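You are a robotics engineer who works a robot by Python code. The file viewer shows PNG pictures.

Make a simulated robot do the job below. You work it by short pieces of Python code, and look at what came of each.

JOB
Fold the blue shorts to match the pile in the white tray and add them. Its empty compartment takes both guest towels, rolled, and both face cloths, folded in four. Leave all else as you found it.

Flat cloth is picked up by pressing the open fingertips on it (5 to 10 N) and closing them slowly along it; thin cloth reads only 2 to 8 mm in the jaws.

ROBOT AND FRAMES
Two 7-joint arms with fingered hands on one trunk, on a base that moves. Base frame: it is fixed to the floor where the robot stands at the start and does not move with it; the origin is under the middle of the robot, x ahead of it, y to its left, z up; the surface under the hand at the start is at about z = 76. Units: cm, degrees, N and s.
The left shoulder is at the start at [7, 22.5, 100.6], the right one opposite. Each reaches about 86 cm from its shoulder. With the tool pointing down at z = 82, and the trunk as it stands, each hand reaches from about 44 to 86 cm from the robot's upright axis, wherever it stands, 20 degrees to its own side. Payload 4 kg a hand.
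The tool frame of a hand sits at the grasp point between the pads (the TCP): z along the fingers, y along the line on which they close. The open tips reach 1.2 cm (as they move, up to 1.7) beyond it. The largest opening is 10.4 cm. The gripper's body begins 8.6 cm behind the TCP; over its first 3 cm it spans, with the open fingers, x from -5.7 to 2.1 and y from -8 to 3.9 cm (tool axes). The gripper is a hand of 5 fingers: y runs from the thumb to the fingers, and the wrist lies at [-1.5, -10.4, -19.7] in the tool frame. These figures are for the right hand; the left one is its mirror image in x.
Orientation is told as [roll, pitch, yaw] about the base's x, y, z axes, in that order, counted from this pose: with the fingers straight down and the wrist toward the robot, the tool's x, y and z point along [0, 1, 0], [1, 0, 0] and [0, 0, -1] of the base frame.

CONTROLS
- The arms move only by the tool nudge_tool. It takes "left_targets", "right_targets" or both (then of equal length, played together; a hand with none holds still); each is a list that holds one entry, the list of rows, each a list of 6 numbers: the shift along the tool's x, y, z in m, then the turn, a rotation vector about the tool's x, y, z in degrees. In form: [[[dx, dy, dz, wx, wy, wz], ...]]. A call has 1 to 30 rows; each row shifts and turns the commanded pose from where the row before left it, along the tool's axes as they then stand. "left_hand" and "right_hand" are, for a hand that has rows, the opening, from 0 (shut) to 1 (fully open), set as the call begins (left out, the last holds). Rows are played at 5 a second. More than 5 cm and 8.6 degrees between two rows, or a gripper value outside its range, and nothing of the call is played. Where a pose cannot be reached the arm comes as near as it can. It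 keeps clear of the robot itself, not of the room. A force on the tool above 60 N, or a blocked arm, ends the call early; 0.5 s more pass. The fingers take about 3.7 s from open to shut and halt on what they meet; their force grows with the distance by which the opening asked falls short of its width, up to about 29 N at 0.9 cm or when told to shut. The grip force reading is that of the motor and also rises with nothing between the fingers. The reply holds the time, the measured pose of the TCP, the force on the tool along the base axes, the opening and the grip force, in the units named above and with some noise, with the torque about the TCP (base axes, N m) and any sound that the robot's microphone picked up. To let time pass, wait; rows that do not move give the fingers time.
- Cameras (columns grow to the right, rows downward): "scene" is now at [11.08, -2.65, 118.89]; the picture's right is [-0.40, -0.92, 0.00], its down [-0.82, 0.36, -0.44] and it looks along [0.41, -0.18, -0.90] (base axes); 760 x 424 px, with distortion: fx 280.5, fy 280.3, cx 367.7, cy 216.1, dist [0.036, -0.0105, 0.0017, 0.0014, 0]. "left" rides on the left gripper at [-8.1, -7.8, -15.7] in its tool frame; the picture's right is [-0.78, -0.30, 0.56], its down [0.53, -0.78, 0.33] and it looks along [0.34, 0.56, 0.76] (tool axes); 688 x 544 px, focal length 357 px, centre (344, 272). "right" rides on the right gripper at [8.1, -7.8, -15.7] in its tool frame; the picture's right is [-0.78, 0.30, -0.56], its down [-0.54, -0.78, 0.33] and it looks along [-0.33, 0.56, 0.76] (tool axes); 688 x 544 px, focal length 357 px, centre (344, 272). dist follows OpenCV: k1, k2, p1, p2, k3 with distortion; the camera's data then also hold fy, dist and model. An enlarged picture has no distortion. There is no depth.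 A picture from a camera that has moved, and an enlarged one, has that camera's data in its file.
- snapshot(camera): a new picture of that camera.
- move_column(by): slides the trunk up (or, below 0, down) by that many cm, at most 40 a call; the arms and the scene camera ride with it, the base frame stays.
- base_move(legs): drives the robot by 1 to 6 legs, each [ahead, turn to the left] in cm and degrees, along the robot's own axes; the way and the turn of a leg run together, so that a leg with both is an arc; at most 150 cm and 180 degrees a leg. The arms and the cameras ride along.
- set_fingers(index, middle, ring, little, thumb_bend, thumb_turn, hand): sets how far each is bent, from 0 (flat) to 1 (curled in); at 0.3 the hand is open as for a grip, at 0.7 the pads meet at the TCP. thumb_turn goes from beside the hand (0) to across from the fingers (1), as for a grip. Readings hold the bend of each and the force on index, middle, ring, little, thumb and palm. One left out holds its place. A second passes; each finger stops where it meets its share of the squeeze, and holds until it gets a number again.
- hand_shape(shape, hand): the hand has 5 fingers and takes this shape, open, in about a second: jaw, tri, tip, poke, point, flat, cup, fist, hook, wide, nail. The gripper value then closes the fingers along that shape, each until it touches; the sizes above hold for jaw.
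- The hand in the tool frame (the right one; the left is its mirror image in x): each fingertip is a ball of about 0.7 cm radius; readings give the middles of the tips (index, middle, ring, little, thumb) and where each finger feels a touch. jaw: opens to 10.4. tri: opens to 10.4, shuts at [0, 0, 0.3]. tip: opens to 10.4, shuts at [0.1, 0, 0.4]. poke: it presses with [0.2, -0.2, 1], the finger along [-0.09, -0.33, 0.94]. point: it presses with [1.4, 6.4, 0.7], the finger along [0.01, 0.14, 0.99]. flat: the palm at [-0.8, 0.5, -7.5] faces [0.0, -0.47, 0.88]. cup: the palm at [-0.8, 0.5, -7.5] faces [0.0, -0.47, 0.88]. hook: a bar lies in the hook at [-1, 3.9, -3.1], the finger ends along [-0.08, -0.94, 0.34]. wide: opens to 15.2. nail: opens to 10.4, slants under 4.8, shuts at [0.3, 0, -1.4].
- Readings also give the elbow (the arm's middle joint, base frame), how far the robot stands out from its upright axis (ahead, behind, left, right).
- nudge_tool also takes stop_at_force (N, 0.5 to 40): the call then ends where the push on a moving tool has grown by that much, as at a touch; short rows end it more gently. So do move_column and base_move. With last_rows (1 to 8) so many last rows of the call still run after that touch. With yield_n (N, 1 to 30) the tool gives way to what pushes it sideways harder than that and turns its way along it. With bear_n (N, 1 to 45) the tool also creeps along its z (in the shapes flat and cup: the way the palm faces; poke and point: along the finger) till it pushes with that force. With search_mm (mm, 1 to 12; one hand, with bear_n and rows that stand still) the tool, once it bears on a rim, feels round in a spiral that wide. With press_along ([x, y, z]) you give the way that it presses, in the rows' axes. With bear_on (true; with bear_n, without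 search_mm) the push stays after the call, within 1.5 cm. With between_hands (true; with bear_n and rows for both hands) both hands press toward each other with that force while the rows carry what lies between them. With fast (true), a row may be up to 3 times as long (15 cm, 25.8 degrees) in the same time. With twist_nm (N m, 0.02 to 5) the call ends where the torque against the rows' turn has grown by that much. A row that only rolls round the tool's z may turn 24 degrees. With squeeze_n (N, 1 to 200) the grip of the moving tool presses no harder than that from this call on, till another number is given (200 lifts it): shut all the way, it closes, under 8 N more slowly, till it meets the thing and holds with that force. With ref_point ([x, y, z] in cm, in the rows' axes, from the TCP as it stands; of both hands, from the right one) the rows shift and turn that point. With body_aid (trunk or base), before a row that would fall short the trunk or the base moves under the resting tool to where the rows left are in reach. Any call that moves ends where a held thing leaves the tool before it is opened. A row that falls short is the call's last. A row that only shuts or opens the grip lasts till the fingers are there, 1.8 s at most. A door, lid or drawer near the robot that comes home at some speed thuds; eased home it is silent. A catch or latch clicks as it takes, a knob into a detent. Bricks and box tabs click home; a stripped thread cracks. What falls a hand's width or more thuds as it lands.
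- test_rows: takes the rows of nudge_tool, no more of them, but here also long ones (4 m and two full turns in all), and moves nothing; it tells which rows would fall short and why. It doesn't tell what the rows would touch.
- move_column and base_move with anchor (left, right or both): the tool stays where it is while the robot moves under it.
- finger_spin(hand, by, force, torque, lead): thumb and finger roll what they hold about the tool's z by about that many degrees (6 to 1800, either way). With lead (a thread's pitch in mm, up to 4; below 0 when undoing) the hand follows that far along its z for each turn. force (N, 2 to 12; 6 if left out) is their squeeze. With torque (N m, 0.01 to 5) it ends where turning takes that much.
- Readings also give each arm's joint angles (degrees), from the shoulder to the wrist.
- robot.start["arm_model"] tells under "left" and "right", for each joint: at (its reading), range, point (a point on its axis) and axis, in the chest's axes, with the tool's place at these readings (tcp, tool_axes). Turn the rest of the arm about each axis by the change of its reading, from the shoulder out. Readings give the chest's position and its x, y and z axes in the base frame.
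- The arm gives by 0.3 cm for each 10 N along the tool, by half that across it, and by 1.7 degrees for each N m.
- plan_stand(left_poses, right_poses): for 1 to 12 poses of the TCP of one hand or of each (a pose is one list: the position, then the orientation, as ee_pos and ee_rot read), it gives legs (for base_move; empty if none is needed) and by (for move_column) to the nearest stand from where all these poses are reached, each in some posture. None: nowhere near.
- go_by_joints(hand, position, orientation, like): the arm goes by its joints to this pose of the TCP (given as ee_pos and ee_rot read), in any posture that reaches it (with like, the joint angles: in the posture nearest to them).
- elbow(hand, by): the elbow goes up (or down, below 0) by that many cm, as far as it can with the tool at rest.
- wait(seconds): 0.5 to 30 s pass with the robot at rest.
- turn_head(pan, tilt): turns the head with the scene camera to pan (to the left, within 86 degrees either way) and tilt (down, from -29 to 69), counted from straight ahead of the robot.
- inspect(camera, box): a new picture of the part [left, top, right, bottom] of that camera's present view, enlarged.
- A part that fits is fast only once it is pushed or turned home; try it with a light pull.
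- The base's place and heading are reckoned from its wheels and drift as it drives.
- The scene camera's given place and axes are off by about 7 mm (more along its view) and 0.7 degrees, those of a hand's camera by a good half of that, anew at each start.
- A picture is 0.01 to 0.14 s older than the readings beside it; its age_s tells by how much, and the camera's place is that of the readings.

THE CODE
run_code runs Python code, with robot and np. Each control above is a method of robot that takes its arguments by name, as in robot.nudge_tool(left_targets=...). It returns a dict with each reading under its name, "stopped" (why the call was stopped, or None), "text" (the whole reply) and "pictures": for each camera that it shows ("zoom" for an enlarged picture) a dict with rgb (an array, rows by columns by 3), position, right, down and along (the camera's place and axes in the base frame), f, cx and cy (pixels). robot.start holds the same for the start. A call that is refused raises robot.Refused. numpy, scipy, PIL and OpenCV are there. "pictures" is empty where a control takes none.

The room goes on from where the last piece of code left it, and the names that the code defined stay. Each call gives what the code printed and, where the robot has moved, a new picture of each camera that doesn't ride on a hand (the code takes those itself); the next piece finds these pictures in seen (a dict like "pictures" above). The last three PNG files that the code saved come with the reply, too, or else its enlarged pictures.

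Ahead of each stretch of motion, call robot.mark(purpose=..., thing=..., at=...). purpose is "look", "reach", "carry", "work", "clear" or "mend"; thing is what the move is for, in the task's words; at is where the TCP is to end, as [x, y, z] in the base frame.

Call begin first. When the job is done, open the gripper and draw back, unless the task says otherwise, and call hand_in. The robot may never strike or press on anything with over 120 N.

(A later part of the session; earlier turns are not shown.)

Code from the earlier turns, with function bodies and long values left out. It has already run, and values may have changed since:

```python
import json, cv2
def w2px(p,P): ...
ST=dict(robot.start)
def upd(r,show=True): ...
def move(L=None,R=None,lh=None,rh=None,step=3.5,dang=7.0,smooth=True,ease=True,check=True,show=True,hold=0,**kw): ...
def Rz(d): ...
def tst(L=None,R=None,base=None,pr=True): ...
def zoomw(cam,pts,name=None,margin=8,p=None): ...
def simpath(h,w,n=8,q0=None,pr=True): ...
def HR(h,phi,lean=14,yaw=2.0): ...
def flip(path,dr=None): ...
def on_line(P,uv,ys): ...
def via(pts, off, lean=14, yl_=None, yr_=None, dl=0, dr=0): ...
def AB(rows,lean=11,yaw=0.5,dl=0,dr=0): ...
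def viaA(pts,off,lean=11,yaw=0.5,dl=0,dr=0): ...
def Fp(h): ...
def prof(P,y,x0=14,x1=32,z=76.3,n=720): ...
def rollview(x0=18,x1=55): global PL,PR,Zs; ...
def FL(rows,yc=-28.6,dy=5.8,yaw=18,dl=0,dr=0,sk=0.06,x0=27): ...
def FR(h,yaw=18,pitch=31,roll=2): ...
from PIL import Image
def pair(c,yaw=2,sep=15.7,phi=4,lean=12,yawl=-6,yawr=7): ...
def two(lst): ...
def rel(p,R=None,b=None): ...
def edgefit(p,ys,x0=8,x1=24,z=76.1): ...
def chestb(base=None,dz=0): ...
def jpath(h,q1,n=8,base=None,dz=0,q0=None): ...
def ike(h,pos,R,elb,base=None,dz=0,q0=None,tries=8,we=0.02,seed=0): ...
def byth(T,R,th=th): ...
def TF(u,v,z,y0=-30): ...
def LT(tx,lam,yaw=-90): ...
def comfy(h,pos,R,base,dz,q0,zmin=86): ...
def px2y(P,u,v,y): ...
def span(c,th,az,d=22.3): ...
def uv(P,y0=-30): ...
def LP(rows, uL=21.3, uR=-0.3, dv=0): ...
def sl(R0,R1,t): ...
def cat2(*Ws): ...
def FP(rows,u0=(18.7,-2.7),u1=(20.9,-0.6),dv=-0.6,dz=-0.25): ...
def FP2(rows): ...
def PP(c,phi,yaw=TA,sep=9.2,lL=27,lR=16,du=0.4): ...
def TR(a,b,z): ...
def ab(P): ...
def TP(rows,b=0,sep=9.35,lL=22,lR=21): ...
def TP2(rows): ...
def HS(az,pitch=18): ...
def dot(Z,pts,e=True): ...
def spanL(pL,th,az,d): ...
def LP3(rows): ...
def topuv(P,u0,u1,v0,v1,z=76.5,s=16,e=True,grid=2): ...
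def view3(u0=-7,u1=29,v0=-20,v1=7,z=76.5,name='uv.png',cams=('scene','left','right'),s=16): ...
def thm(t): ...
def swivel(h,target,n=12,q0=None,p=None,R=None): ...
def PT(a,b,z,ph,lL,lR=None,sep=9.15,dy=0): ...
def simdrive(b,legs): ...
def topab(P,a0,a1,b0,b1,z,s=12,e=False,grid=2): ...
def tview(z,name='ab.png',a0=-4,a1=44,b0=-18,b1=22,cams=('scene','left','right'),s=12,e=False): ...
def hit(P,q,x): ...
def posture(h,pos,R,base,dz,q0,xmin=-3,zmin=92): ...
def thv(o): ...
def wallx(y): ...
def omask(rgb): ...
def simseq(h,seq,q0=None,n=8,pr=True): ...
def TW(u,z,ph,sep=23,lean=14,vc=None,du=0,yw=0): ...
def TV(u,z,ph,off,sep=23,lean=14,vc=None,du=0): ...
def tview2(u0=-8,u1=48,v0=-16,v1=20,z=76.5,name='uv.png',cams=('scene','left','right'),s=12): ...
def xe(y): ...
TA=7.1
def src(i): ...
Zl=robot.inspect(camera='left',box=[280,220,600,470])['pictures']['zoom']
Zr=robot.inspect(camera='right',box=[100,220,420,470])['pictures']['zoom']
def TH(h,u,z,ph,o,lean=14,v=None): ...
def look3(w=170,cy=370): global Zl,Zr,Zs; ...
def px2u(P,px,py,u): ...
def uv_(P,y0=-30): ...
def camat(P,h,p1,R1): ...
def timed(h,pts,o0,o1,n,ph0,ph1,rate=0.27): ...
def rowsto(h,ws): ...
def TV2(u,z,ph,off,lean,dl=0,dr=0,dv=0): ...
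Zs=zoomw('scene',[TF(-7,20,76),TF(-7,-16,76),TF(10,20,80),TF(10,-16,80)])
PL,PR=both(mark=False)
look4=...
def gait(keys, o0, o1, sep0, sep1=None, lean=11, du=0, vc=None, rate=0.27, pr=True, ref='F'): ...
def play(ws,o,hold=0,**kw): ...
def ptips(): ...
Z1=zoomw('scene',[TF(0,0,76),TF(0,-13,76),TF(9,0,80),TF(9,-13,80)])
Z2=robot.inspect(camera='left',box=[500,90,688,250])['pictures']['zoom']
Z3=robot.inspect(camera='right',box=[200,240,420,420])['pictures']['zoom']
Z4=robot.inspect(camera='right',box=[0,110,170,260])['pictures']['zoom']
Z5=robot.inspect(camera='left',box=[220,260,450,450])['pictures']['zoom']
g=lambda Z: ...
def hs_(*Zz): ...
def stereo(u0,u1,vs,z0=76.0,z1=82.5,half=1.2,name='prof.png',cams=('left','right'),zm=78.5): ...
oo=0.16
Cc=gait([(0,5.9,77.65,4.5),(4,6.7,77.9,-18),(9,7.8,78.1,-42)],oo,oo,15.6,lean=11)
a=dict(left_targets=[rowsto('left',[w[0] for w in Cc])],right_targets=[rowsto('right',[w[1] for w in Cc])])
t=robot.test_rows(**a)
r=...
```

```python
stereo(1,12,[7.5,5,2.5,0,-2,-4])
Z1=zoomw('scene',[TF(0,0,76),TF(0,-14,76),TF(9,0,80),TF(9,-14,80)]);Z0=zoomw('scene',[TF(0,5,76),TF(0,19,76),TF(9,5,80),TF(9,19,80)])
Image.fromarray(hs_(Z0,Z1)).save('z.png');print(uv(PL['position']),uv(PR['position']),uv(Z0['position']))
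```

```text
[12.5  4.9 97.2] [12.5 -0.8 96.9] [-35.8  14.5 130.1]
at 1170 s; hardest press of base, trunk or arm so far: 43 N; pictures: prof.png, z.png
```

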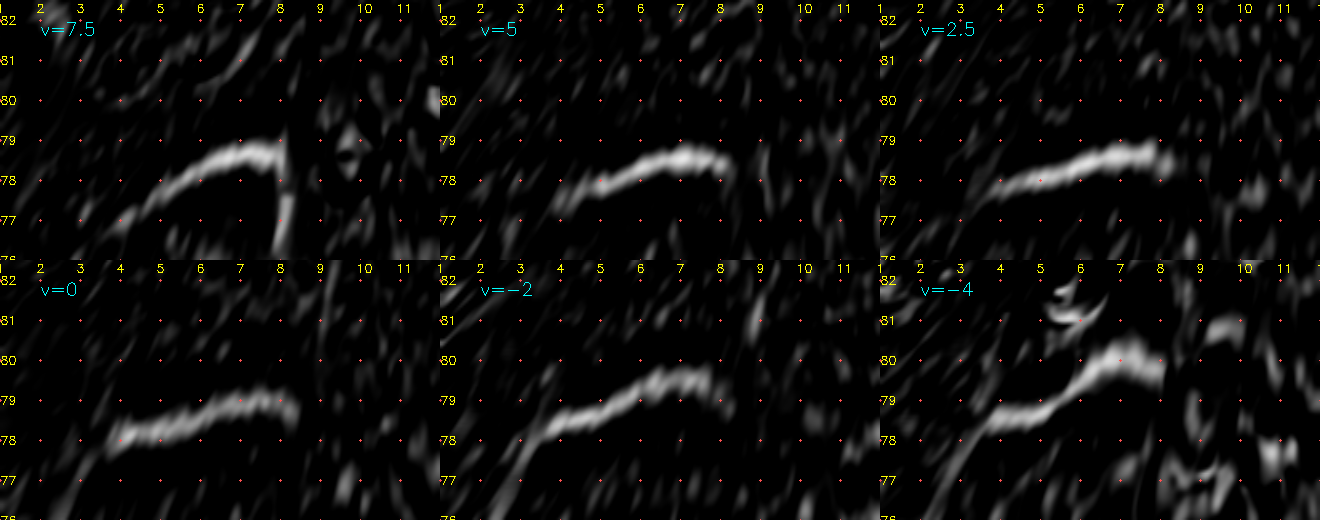

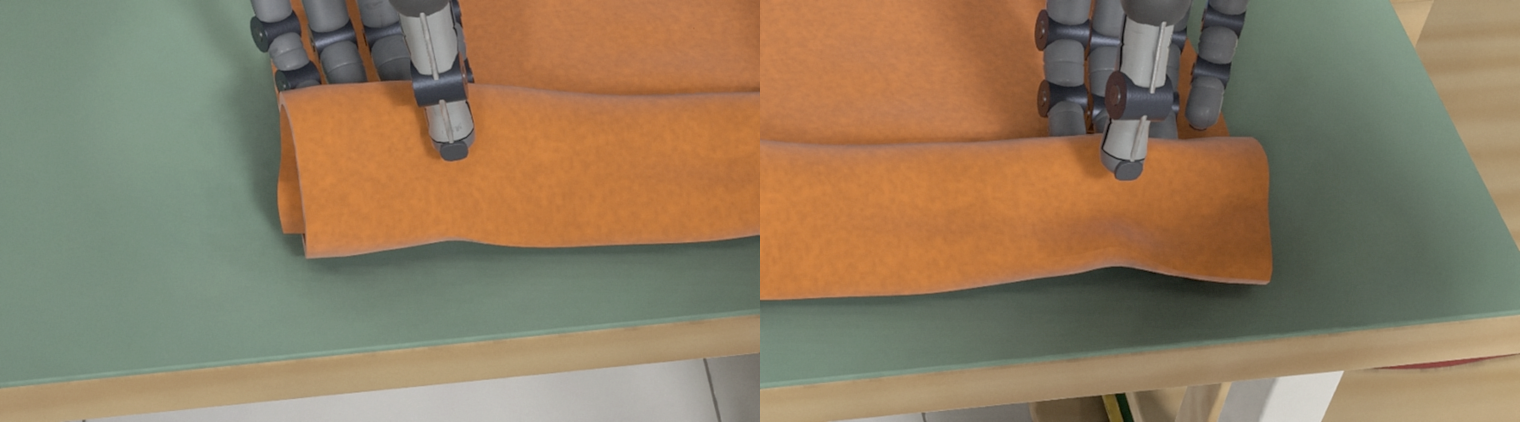

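```python
D=gait([(0,5.2,80.4,-42),(2,5.7,79.8,-33),(4,6.6,79.45,-27),(9,9.2,79.3,-24)],0.24,0.24,15.6,ref='T')
r=play(D,0.24);ptips();look4(0,18);stereo(2,13,[7.5,5,2.5,0,-2,-4],name='z.png')
```

```text
1 0.24 ph -37 T [ 5.4 80.1] F [ 8.6 77.6]
2 0.24 ph -33 T [ 5.7 79.8] F [ 9.  77.6]
3 0.24 ph -29 T [ 6.1 79.6] F [ 9.6 77.6]
4 0.24 ph -27 T [ 6.6 79.4] F [10.1 77.6]
5 0.24 ph -26 T [ 7.1 79.4] F [10.6 77.6]
6 0.24 ph -25 T [ 7.6 79.4] F [11.2 77.6]
7 0.24 ph -25 T [ 8.1 79.3] F [11.7 77.6]
8 0.24 ph -24 T [ 8.6 79.3] F [12.3 77.6]
9 0.24 ph -24 T [ 9.2 79.3] F [12.8 77.6]
t 1172.5 stopped: None base [-32.49, -20.18, 0.4] chest z 109.73
  L [27.91, -18.78, 78.75] [-11.1, 24.3, 6.9] F [0.9, 0.6, 4.4] open 2.38 grip 0.1 [0.0, 0.0, 0.0, 0.0, 0.1, 0.0]
  R [29.8, -34.38, 78.8] [11.1, 24.3, 7.0] F [-0.5, -1.4, -0.8] open 2.54 grip 0.0 [0.1, 0.1, 0.0, 0.0, 0.1, 0.1]
  > left joints allow a turn about the tool's z of: [90.0, -60.0]
  > right joints allow a turn about the tool's z of: [80.0, -70.0]
  > hardest press of base, trunk or arm so far: 43 N
  > stops so far: 2
[[12.9, 9.2, 77.8], [12.7, 10.8, 77.4], [12.9, 12.6, 77.4], [13.5, 14.3, 78.1], [9.3, 9.9, 79.3]] [[12.9, -5.1, 77.7], [12.8, -6.8, 77.5], [12.8, -8.5, 77.5], [13.3, -10.3, 78.2], [9.3, -5.7, 79.3]]
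at 1172 s; hardest press of base, trunk or arm so far: 43 N; pictures: scene, hands.png, uv.png, z.png
```

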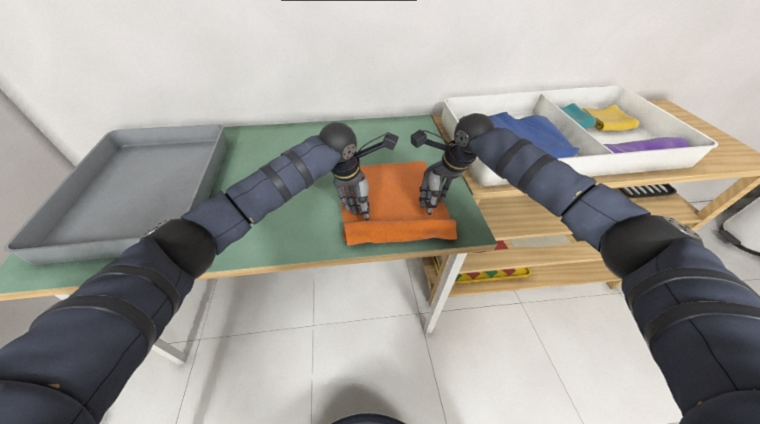

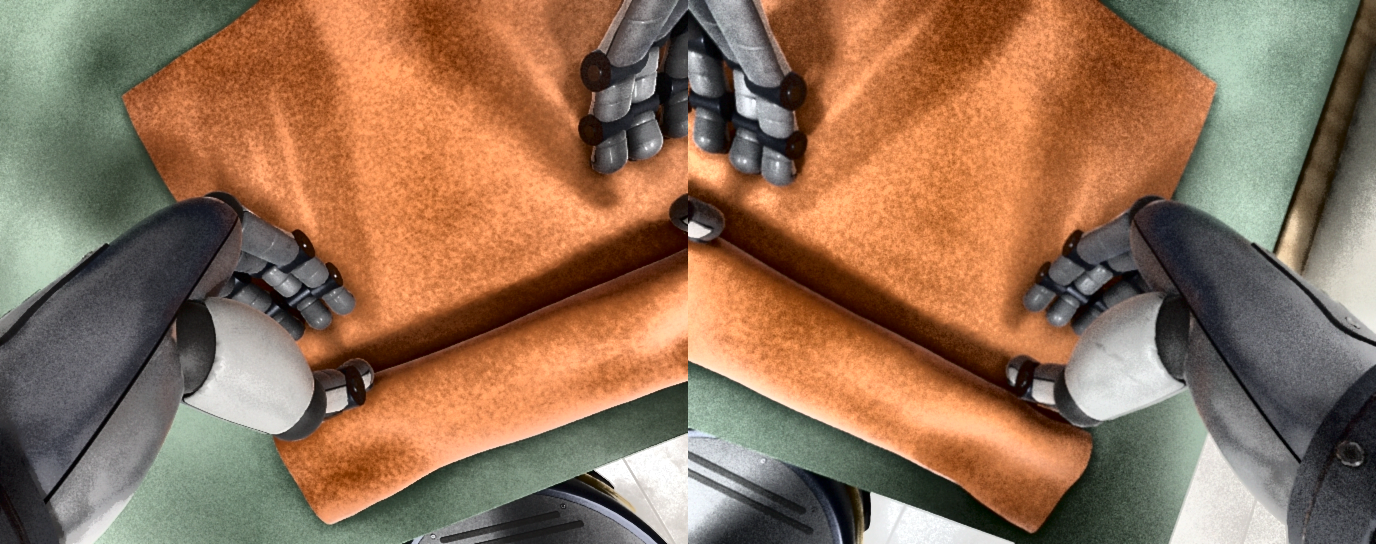

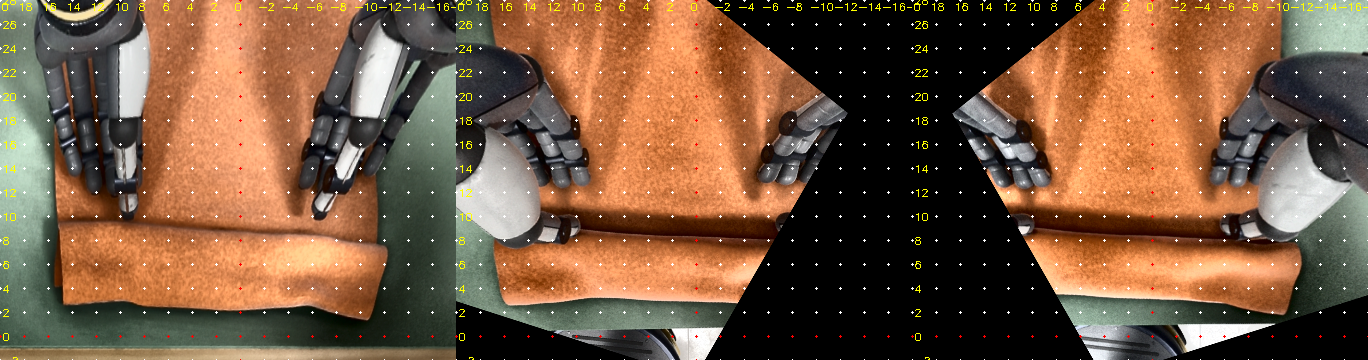

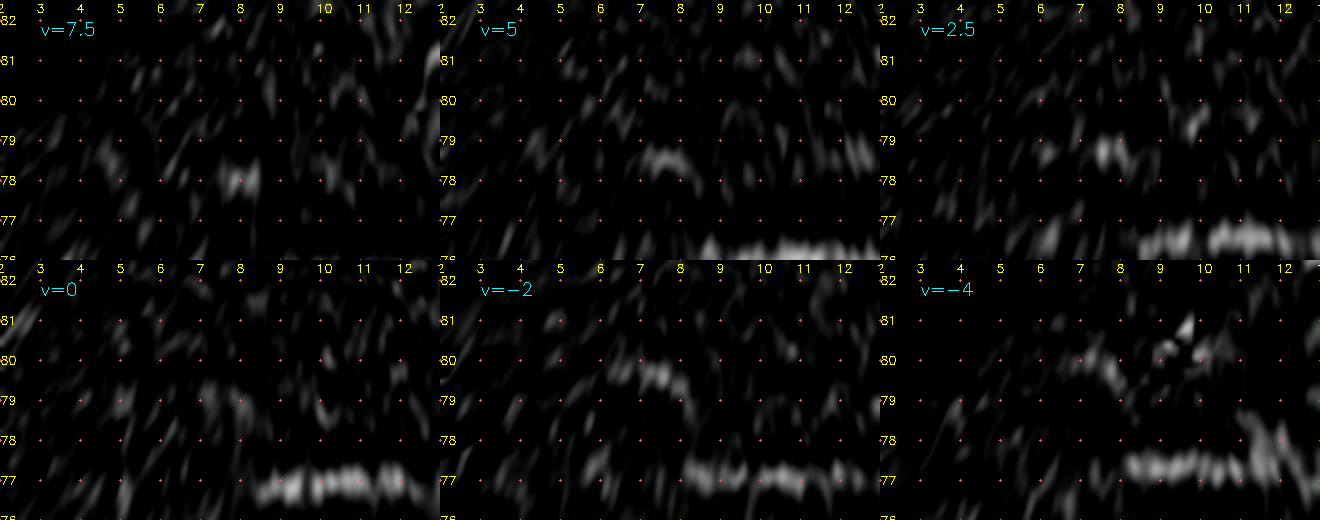

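```python
E=gait([(0,12.8,77.6,-24),(2,12.3,79.2,-17),(5,9.5,81.2,-3),(8,6.6,81.0,9),(10,5.95,79.7,13),(12,5.9,78.4,14)],0.24,0.38,15.6,du=0.5)
robot.mark(purpose='reach',thing='rear of the orange roll',at=E[-1][1][0].round(1).tolist())
r=play(E,0.38);ptips();look4(-2,16)
```

```text
1 0.29 ph -21 T [ 8.2 80.1] F [12.4 78.4]
2 0.35 ph -17 T [ 7.2 80.8] F [12.  79.2]
3 0.38 ph -13 T [ 6.1 81.3] F [11.4 80. ]
4 0.38 ph -8 T [ 4.9 81.6] F [10.3 80.8]
5 0.38 ph -3 T [ 3.8 81.6] F [ 9.2 81.2]
6 0.38 ph 1 T [ 2.7 81.1] F [ 8.2 81.2]
7 0.38 ph 6 T [ 1.7 80.6] F [ 7.1 81.1]
8 0.38 ph 9 T [ 1.  80.2] F [ 6.3 81. ]
9 0.38 ph 11 T [ 0.6 79.5] F [ 5.9 80.5]
10 0.38 ph 13 T [ 0.4 78.5] F [ 5.7 79.7]
11 0.38 ph 14 T [ 0.4 77.8] F [ 5.7 79.1]
12 0.38 ph 14 T [ 0.3 77.1] F [ 5.6 78.4]
t 1175.3 stopped: None base [-32.49, -20.18, 0.4] chest z 109.78
  L [20.08, -19.85, 78.14] [-11.1, -14.0, 7.2] F [-0.6, 1.3, 4.0] open 3.94 grip 0.1 [0.1, 0.1, 0.0, 0.1, 0.0, 0.1]
  R [21.61, -35.59, 78.04] [10.6, -14.2, 7.2] F [0.9, 0.4, 1.2] open 3.9 grip 0.0 [0.0, 0.0, 0.0, 0.0, 0.0, 0.1]
  > left joints allow a turn about the tool's z of: [80.0, -90.0]
  > right joints allow a turn about the tool's z of: [120.0, -40.0]
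  > hardest press of base, trunk or arm so far: 43 N
  > stops so far: 2
[[5.9, 9.2, 78.5], [6.0, 10.9, 78.2], [6.3, 12.5, 78.2], [6.1, 14.2, 79.2], [0.8, 9.7, 77.2]] [[5.5, -5.3, 78.4], [5.7, -7.0, 78.1], [5.7, -8.6, 78.3], [5.6, -10.4, 79.1], [0.3, -5.9, 77.1]]
at 1175 s; hardest press of base, trunk or arm so far: 43 N; pictures: scene, z.png, hands.png, uv.png
```

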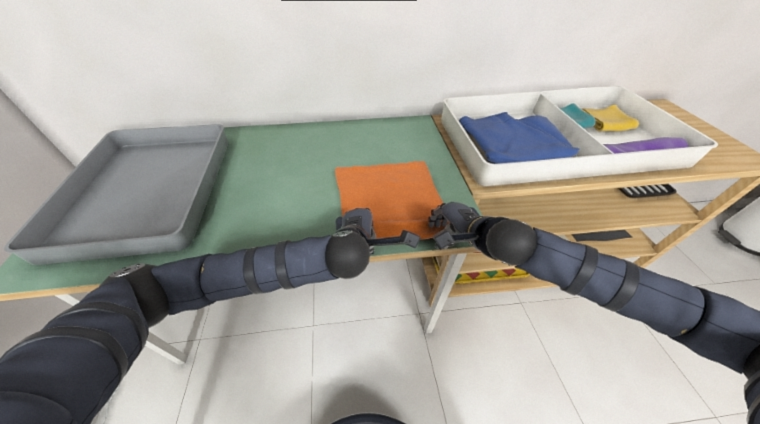

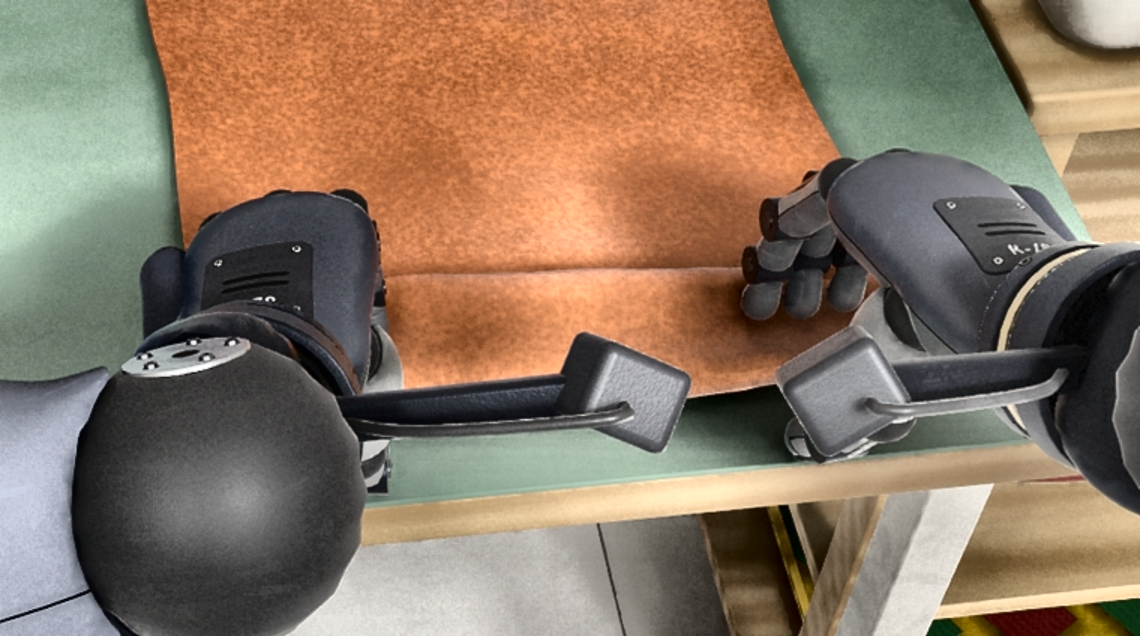

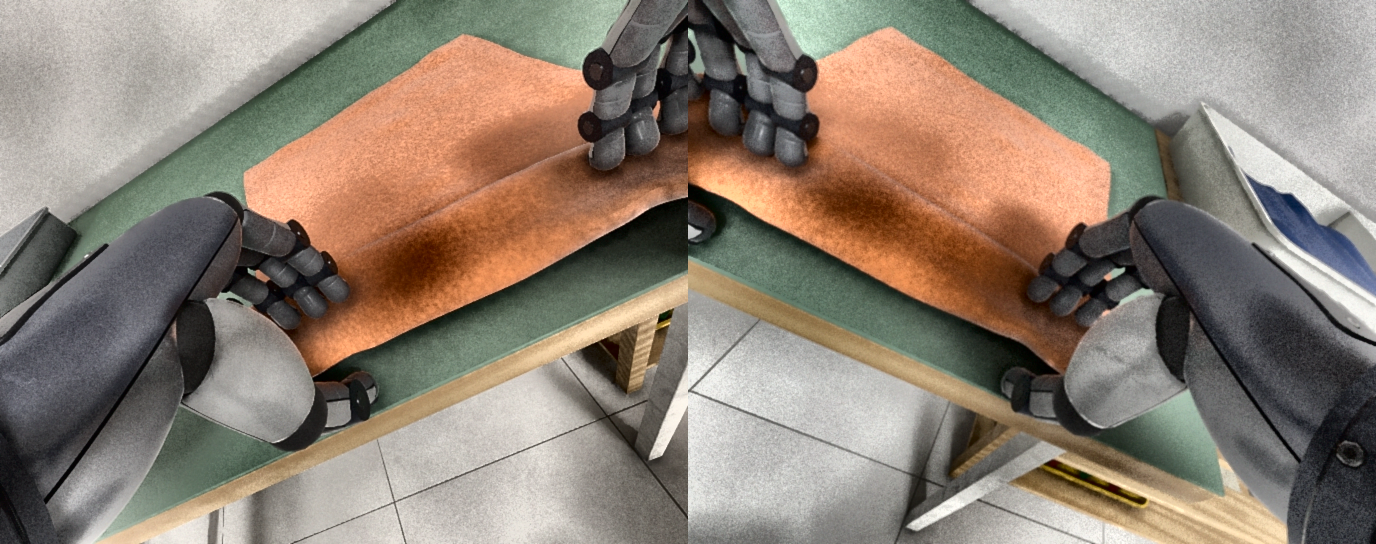

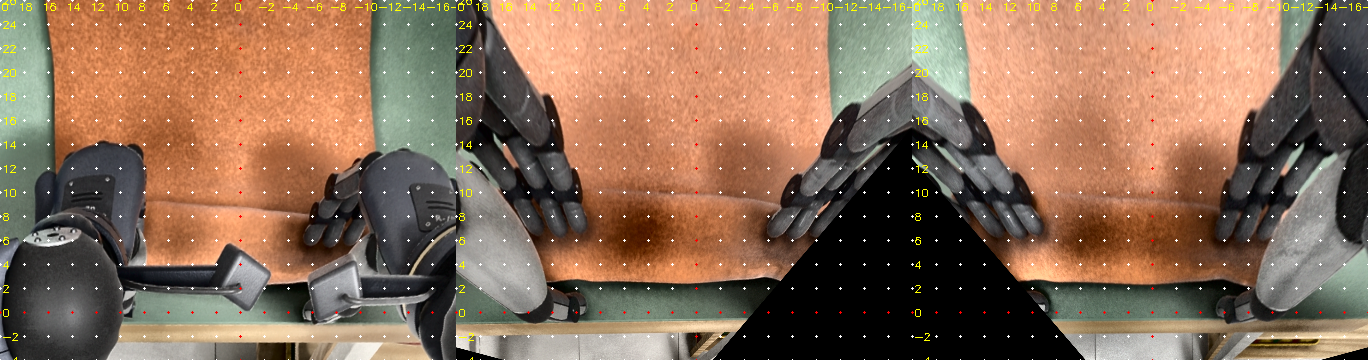

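```python
G=gait([(0,5.85,78.3,14),(3,5.85,78.3,18),(6,5.7,78.3,26),(8,5.6,78.35,30)],0.38,0.0,15.6,du=0.5,pr=False)
r=play(G,0.0,hold=2,squeeze_n=10);ptips()
def look5(w=170,cy=320,u0=-2,u1=16):
    global Zs,Zl,Zr
    Zl=robot.inspect(camera='left',box=[400-w-60,cy-int(w*.8),400+w+60,cy+int(w*.8)])['pictures']['zoom'];Zr=robot.inspect(camera='right',box=[288-w-60,cy-int(w*.8),288+w+60,cy+int(w*.8)])['pictures']['zoom']
    Image.fromarray(hs_(Zl,Zr)).save('h.png')
    Zs=zoomw('scene',[TF(u0,20,76),TF(u0,-16,76),TF(u1,20,80),TF(u1,-16,80)]);Image.fromarray(g(Zs)).resize((1140,636)).save('z.png')
look5()
```

```text
t 1177.6 stopped: None base [-32.49, -20.18, 0.4] chest z 109.7
  L [21.68, -19.59, 78.43] [-11.0, -30.1, 6.9] F [-3.4, -2.9, 6.4] open 0.0 grip 9.9 [0.0, 0.0, 0.1, 0.0, 0.0, 0.0]
  R [23.09, -35.21, 78.46] [11.2, -30.1, 7.3] F [-0.9, 1.4, 2.4] open 0.0 grip 10.3 [0.0, 0.1, 0.1, 0.0, 0.0, 0.0]
  > left joints allow a turn about the tool's z of: [250.0, -70.0]
  > right joints allow a turn about the tool's z of: [100.0, -310.0]
  > hardest press of base, trunk or arm so far: 43 N
  > stops so far: 2
[[5.5, 9.1, 78.4], [5.6, 10.9, 78.1], [5.2, 12.6, 78.0], [4.9, 14.3, 78.7], [4.2, 9.8, 77.6]] [[4.9, -5.0, 78.4], [5.2, -6.8, 78.1], [4.9, -8.3, 78.1], [4.5, -10.2, 78.9], [3.4, -5.6, 77.4]]
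at 1178 s; hardest press of base, trunk or arm so far: 43 N; pictures: scene, h.png, z.png
```

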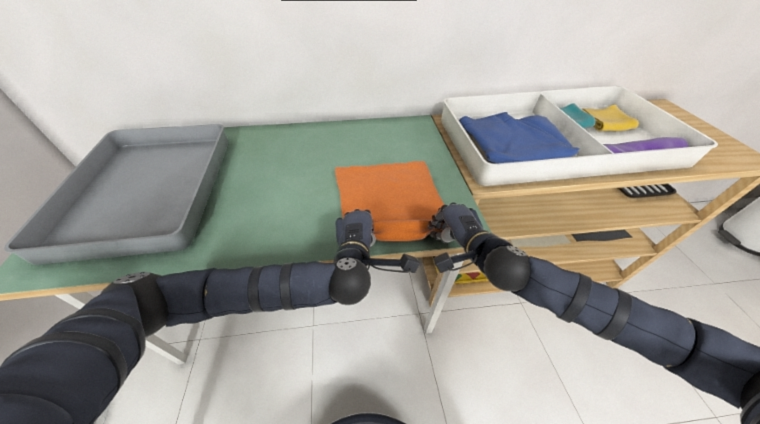

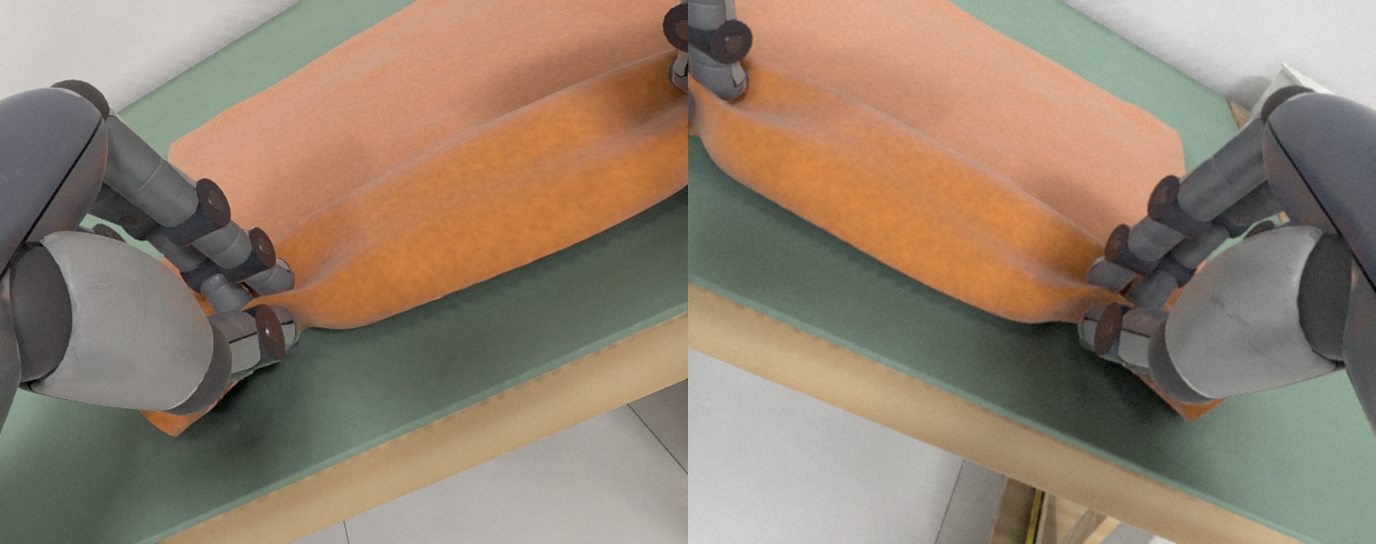

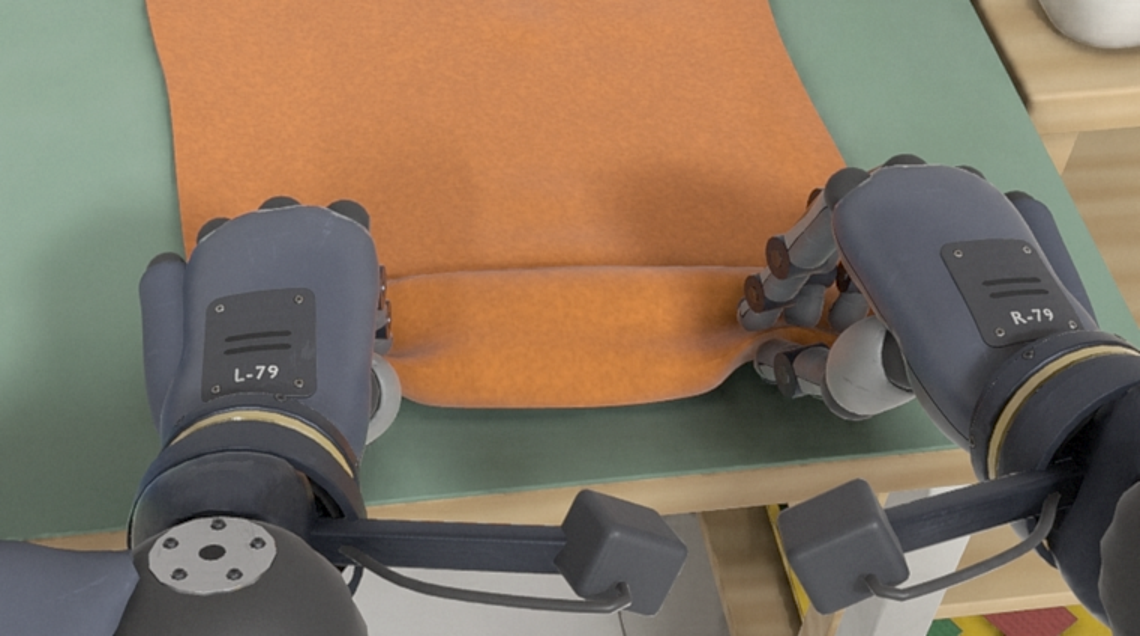

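```python
o=(-0.3,0.4)
W=two([TV(u,z,p,o,sep=15.6,lean=11,du=0.4) for (u,z,p) in [(5.4,80.2,16),(8.0,81.4,-6),(10.7,80.7,-26),(12.0,79.5,-40)]])
simpath('left',W['L']);simpath('right',W['R']);s=tst(**W)
W2=two([TV(u,z,p,o_,sep=15.6,lean=11,du=0.4) for (u,z,p,o_) in [(13.8,78.1,-36,(1.5,.4)),(16.2,77.7,-26,(2.1,.4))]])
simpath('left',W['L']+W2['L']);simpath('right',W['R']+W2['R'])
```

```text
[ 55.9  23.5 -77.4 110.1   7.7 -84.3  88.7] 0.0 elbow [-0.1 14.  92.7]
[ 62.3  20.  -67.7  94.6  37.6 -84.4  75.7] 0.0 elbow [ 2.3 12.1 95.7]
[ 67.   12.  -62.6  68.3  56.3 -86.9  60.2] 0.0 elbow [ 4.4  7.7 97.8]
[ 71.7   2.  -60.3  40.1  64.6 -89.6  46. ] 0.0 elbow [  5.7   2.  100.3]
[ 49.3  52.3 -65.9 115.1  24.  -52.5  66.7] 0.0 elbow [ -8.6 -67.5  96.2]
[ 64.1  42.6 -67.9  96.7  56.7 -66.8  49.3] 0.0 elbow [ -2.3 -63.4  99.3]
[ 71.4  28.3 -68.9  67.5  72.6 -80.2  34.4] 0.0 elbow [  3.  -56.4 100.9]
[ 76.1  13.1 -70.2  35.2  77.9 -88.7  20. ] 0.01 elbow [  6.1 -48.  102.6]
every row is in reach
[ 55.9  23.5 -77.4 110.1   7.7 -84.3  88.7] 0.0 elbow [-0.1 14.  92.7]
[ 62.3  20.  -67.7  94.6  37.6 -84.4  75.7] 0.0 elbow [ 2.3 12.1 95.7]
[ 67.   12.  -62.6  68.3  56.3 -86.9  60.2] 0.0 elbow [ 4.4  7.7 97.8]
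[ 71.7   2.  -60.3  40.1  64.6 -89.6  46. ] 0.0 elbow [  5.7   2.  100.3]
[ 70.3   4.3 -61.1  46.1  62.5 -87.6  48.7] 0.01 elbow [ 5.4  3.3 99.5]
[ 68.5   8.  -63.2  55.3  56.7 -81.7  53.2] 0.01 elbow [ 4.9  5.4 98.5]
[ 49.3  52.3 -65.9 115.1  24.  -52.5  66.7] 0.0 elbow [ -8.6 -67.5  96.2]
[ 64.1  42.6 -67.9  96.7  56.7 -66.8  49.3] 0.0 elbow [ -2.3 -63.4  99.3]
[ 71.4  28.3 -68.9  67.5  72.6 -80.2  34.4] 0.0 elbow [  3.  -56.4 100.9]
[ 76.1  13.1 -70.2  35.2  77.9 -88.7  20. ] 0.01 elbow [  6.1 -48.  102.6]
[ 74.7  16.5 -70.1  42.5  76.8 -85.4  23. ] 0.01 elbow [  5.5 -50.  101.9]
[ 72.6  21.5 -69.9  53.2  73.1 -76.9  27.2] 0.01 elbow [  4.5 -52.8 101. ]
at 1178 s; hardest press of base, trunk or arm so far: 43 N; pictures: scene
```

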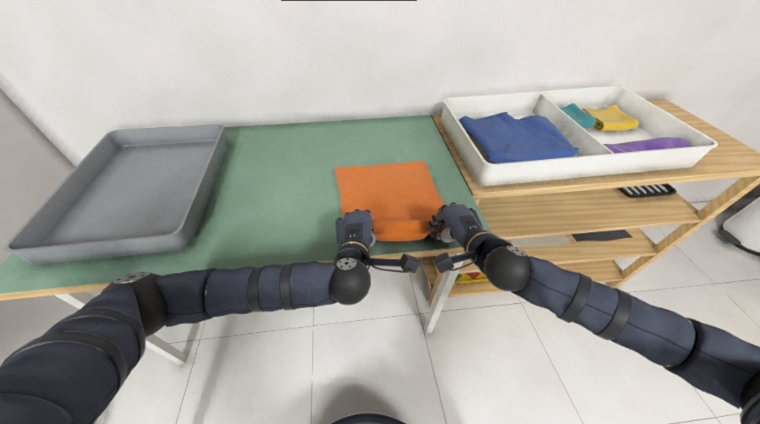

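```python
robot.mark(purpose='work',thing='roll the orange guest towel',at=W['R'][-1][0].round(1).tolist())
r=move(**W,step=1.1,dang=6.5);ptips()
look4(3,21)
```

```text
t 1180.7 stopped: None base [-32.5, -20.18, 0.4] chest z 109.82
  L [29.39, -18.54, 79.48] [-11.1, 39.9, 7.5] F [3.3, 0.9, 5.8] open 0.0 grip 9.8 [0.1, 0.1, 0.0, 0.0, 0.1, 0.0]
  R [30.93, -34.36, 79.58] [11.0, 40.3, 6.9] F [0.4, -1.2, -0.2] open 0.0 grip 9.9 [0.0, 0.0, 0.0, 0.0, 0.0, 0.1]
  > left joints allow a turn about the tool's z of: [60.0, -20.0]
  > right joints allow a turn about the tool's z of: [40.0, -30.0]
  > hardest press of base, trunk or arm so far: 43 N
  > stops so far: 2
[[12.8, 9.2, 79.1], [12.5, 11.0, 79.1], [12.4, 12.7, 79.2], [13.0, 14.4, 79.7], [11.5, 9.8, 80.0]] [[12.5, -5.2, 79.1], [12.2, -6.9, 79.0], [11.9, -8.5, 79.1], [12.8, -10.3, 79.7], [11.2, -5.9, 80.2]]
at 1181 s; hardest press of base, trunk or arm so far: 43 N; pictures: scene, z.png, hands.png, uv.png
```

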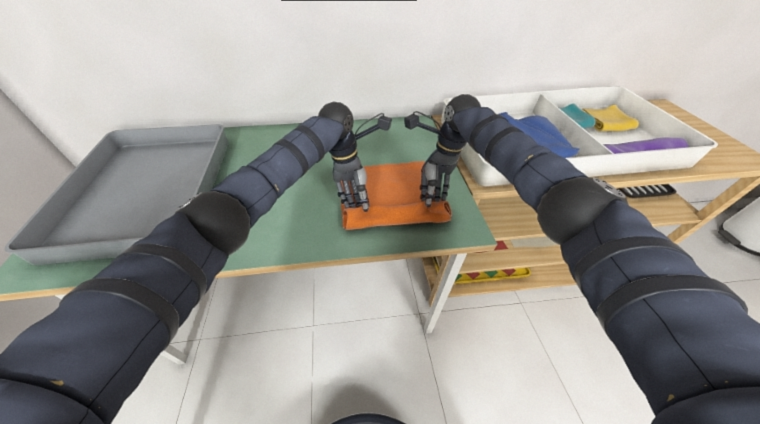

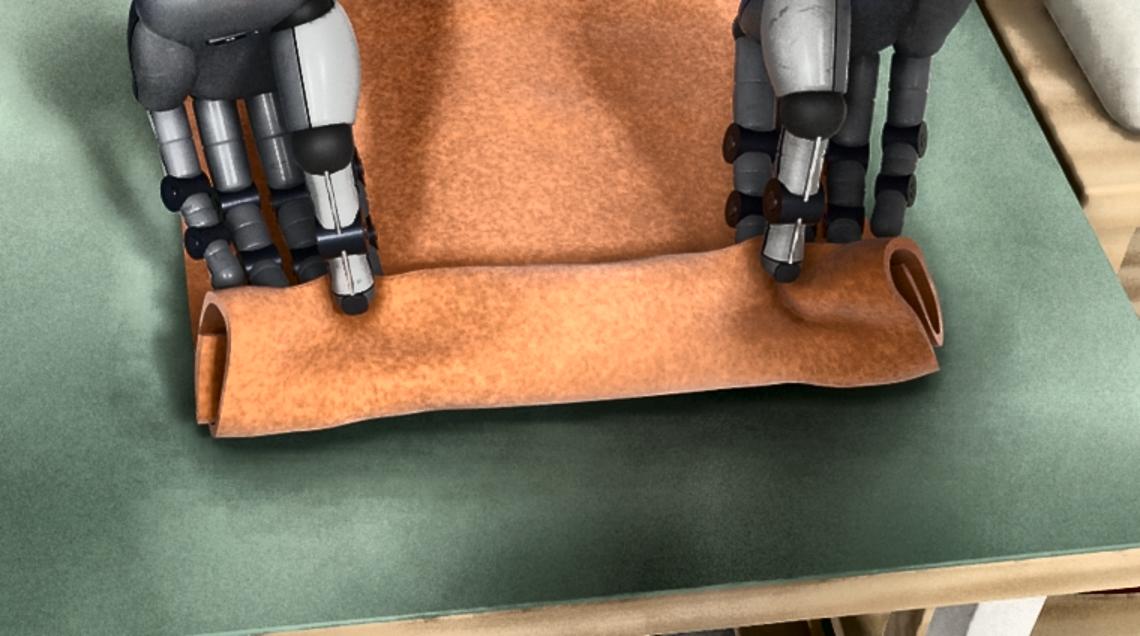

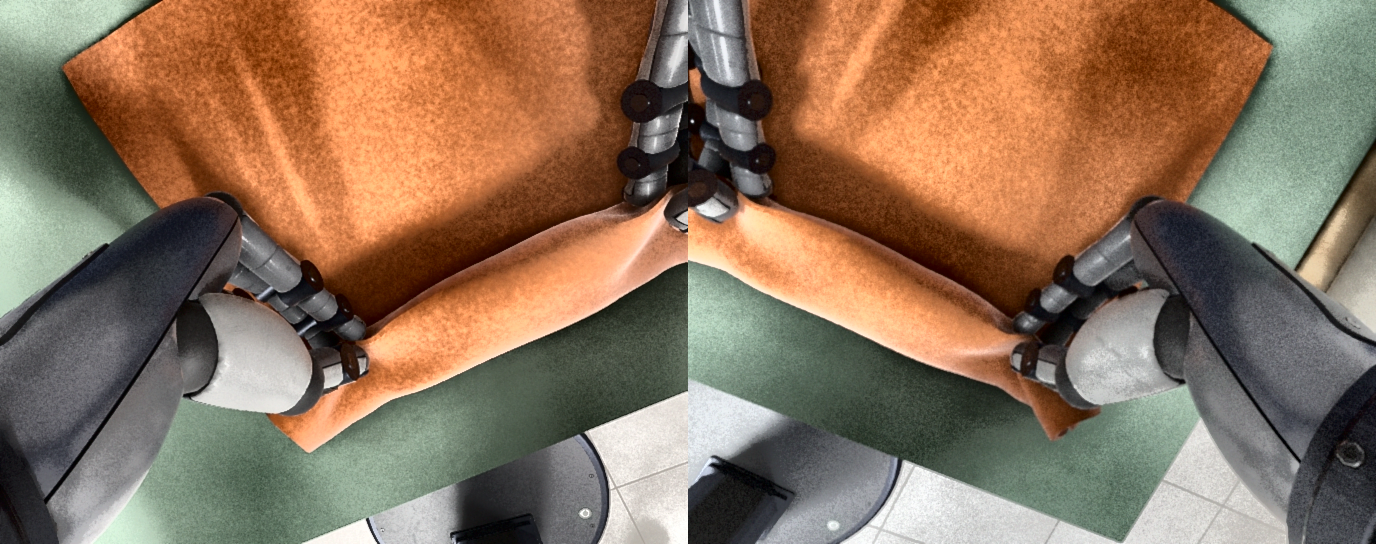

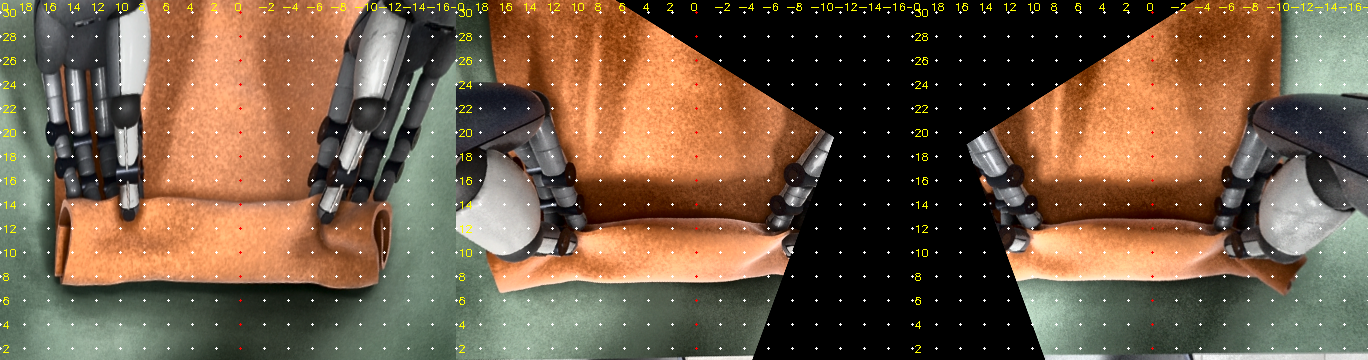

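```python
move(**two([TV(12.9,78.9,-39,o,sep=15.6,lean=11,du=0.5)]),step=0.55,ease=False,show=False)
D=gait([(0,13.6,78.3,-39),(3,14.7,77.95,-35),(7,16.6,77.75,-28)],0.0,0.24,15.6,du=0.4,pr=False)
r=play(D,0.24,squeeze_n=200);ptips();look4(4,22)
```

```text
t 1183.3 stopped: None base [-32.49, -20.18, 0.4] chest z 109.67
  L [31.84, -18.38, 79.03] [-11.3, 28.0, 6.9] F [1.3, -0.9, 3.9] open 2.47 grip 0.1 [0.0, 0.1, 0.1, 0.1, 0.0, 0.0]
  R [33.38, -33.98, 79.02] [11.2, 28.1, 7.3] F [0.0, -1.4, 0.7] open 2.63 grip 0.1 [0.1, 0.0, 0.1, 0.0, 0.1, 0.0]
  > left joints allow a turn about the tool's z of: [60.0, -40.0]
  > right joints allow a turn about the tool's z of: [50.0, -40.0]
  > hardest press of base, trunk or arm so far: 43 N
  > stops so far: 2
[[16.9, 9.2, 77.9], [16.6, 10.8, 77.5], [16.7, 12.5, 77.6], [17.3, 14.2, 78.4], [13.3, 9.7, 79.7]] [[16.4, -5.2, 77.9], [16.4, -6.7, 77.6], [16.3, -8.6, 77.6], [16.9, -10.3, 78.3], [12.9, -5.8, 79.7]]
at 1183 s; hardest press of base, trunk or arm so far: 43 N; pictures: scene, z.png, hands.png, uv.png
```

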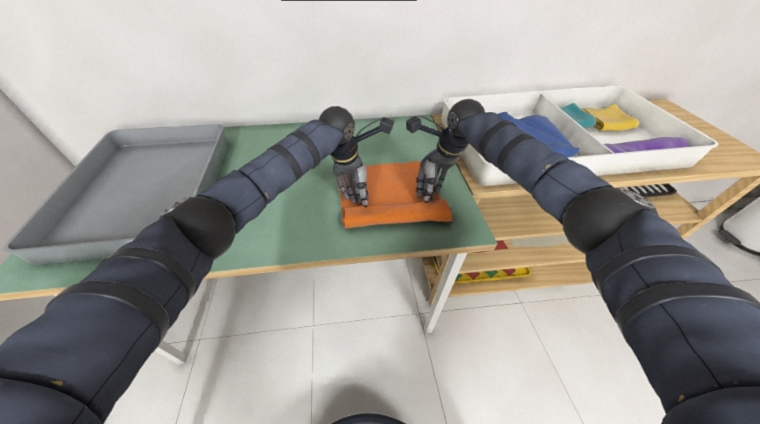

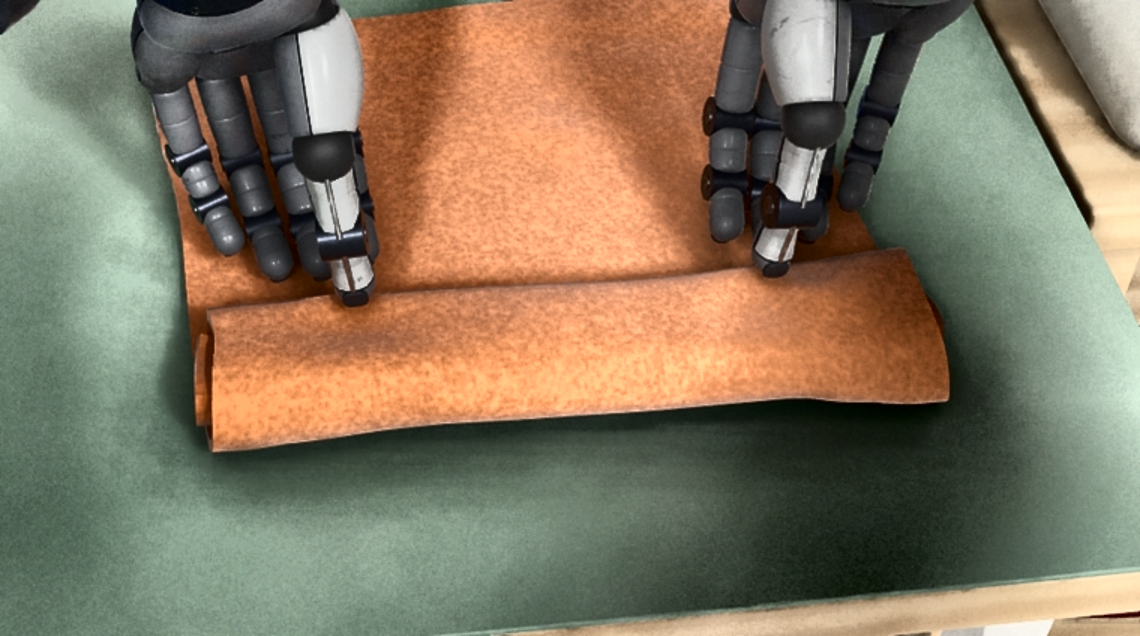

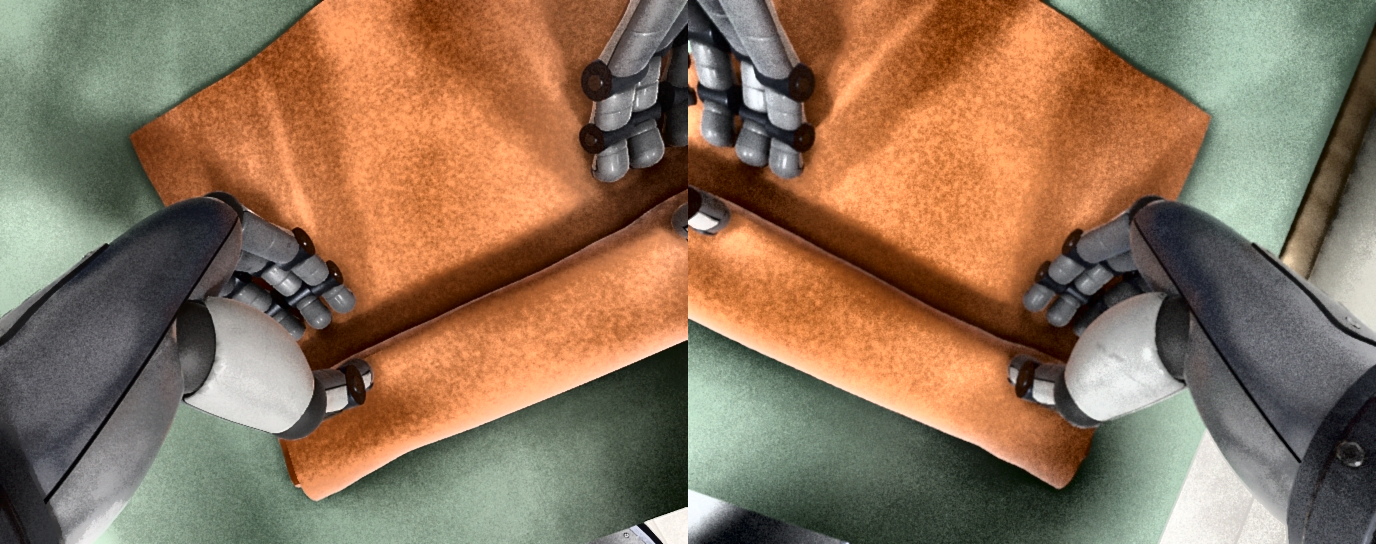

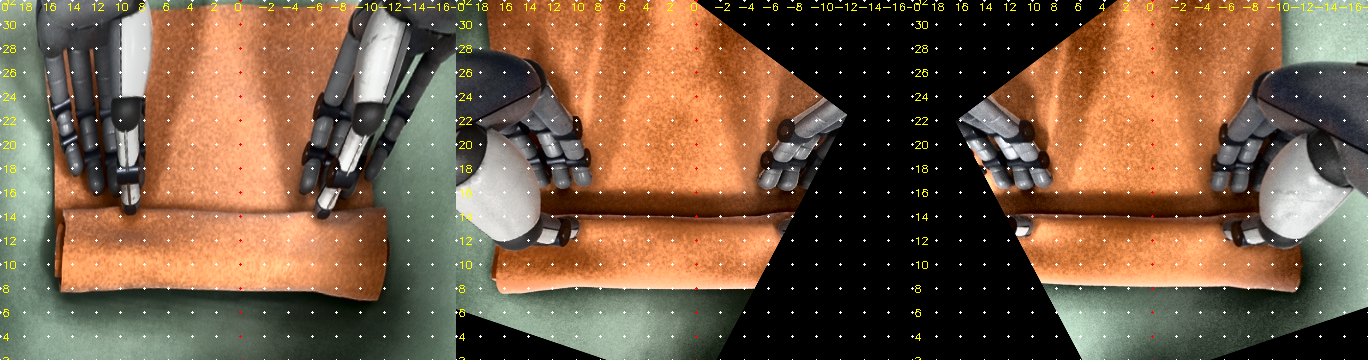

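```python
def FT(rows,vc=2.0,dy=5.9,du=0.0,yaw=18):
    out={'L':[],'R':[]}
    for u,z,*p in rows:
        for k,h,s in (('L','left',1),('R','right',-1)):
            R=Rz(TA-1.5)@FR(h,yaw,*p);out[k].append((TF(u+s*du/2,vc+s*dy+0.025*(u-11),z)-R@Fp(h),R))
    return out
Wa=two([TW(14.5,82.5,-16,sep=15.6,lean=11)]);Wb=FT([(14.0,85,22),(11.5,82.5,30)])
Wc=FT([(11.5,78.3,31),(28,78.5,30),(28,82.5,30),(19.7,82.5,30),(19.7,78.6,31),(38,79,29.5)])
simpath('left',Wa['L']+Wb['L']+Wc['L']);simpath('right',Wa['R']+Wb['R']+Wc['R'])
print([uv(w[0]) for w in Wb['L']],[uv(w[0]) for w in Wb['R']])
for w in (Wb['L'][-1],Wb['R'][-1]): print([uv(w[0]+w[1]@q) for q in ([0,5.9,.3],[0,-6,.2],[0,2,.3],[0,-2,.2])])
stereo(6,17,[6,3,0],name='z.png')
```

```text
[ 68.8  13.2 -64.6  70.7  50.5 -81.7  61.6] 0.01 elbow [ 4.6  8.4 98.7]
[ 57.   25.6 -81.9 110.2   3.3 -74.8  78.7] 0.0 elbow [-0.2 15.  93.2]
[ 50.   25.4 -86.7 109.5 -15.  -73.2  86.4] 0.02 elbow [-2.5 14.9 90.1]
[ 46.4  24.4 -88.9 103.3 -21.7 -69.   91.2] 0.01 elbow [-3.6 14.3 88.4]
[ 57.3  17.6 -85.   72.   -9.8 -43.9  88.8] 0.0 elbow [ 1.1 10.6 92.5]
[ 60.9  19.7 -84.8  77.7  -4.  -47.5  84.9] 0.01 elbow [ 1.8 11.8 94.4]
[ 56.3  24.2 -85.9  95.7  -8.9 -61.   86.9] 0.02 elbow [-0.2 14.2 92.7]
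[ 52.6  22.6 -87.2  90.1 -15.8 -57.4  91.5] 0.01 elbow [-1.1 13.4 90.8]
[ 64.5   4.3 -86.6  36.8  -1.9 -22.2  85.9] 0.02 elbow [ 3.9  3.1 95.6]
[ 72.7  28.9 -69.5  68.9  68.8 -72.4  35. ] 0.02 elbow [  3.1 -56.7 101.5]
[ 49.3  53.7 -68.5 112.2  24.2 -38.4  50.7] 0.01 elbow [ -9.1 -68.   96.5]
[ 32.8  53.2 -60.5 112.4   0.9 -30.2  61.7] 0.0 elbow [-13.2 -67.9  92.4]
[ 26.1  49.2 -57.5 106.2  -7.9 -24.8  64.3] 0.02 elbow [-14.5 -66.4  89.6]
[ 54.5  32.2 -75.9  69.   12.8 -12.   56.7] 0.01 elbow [ -1.7 -58.4  93.3]
[ 59.8  35.3 -79.4  74.9  17.6 -15.9  56.8] 0.01 elbow [ -1.1 -59.9  95.9]
[ 48.4  45.6 -71.1  95.8   7.6 -24.6  61.2] 0.03 elbow [ -6.8 -64.7  93.9]
[ 41.5  42.1 -66.8  90.2  -0.4 -20.   63.1] 0.02 elbow [ -7.9 -63.3  91. ]
[  70.6    7.5 -112.    20.2   26.5   13.    76.3] 0.02 elbow [  5.2 -44.9  98. ]
[array([ 6. ,  9.1, 79.8]), array([ 4.2,  8.8, 76.2])] [array([ 6. , -5.2, 79.8]), array([ 4.3, -5. , 76.2])]
[array([ 9.3,  7.3, 78.9]), array([-0.7, 10.1, 73.1]), array([ 6. ,  8.2, 77. ]), array([ 2.7,  9.2, 75.1])]
[array([ 9.3, -3.4, 78.9]), array([-0.6, -6.5, 73.1]), array([ 6.1, -4.4, 77. ]), array([ 2.7, -5.5, 75.1])]
at 1183 s; hardest press of base, trunk or arm so far: 43 N; pictures: z.png
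```

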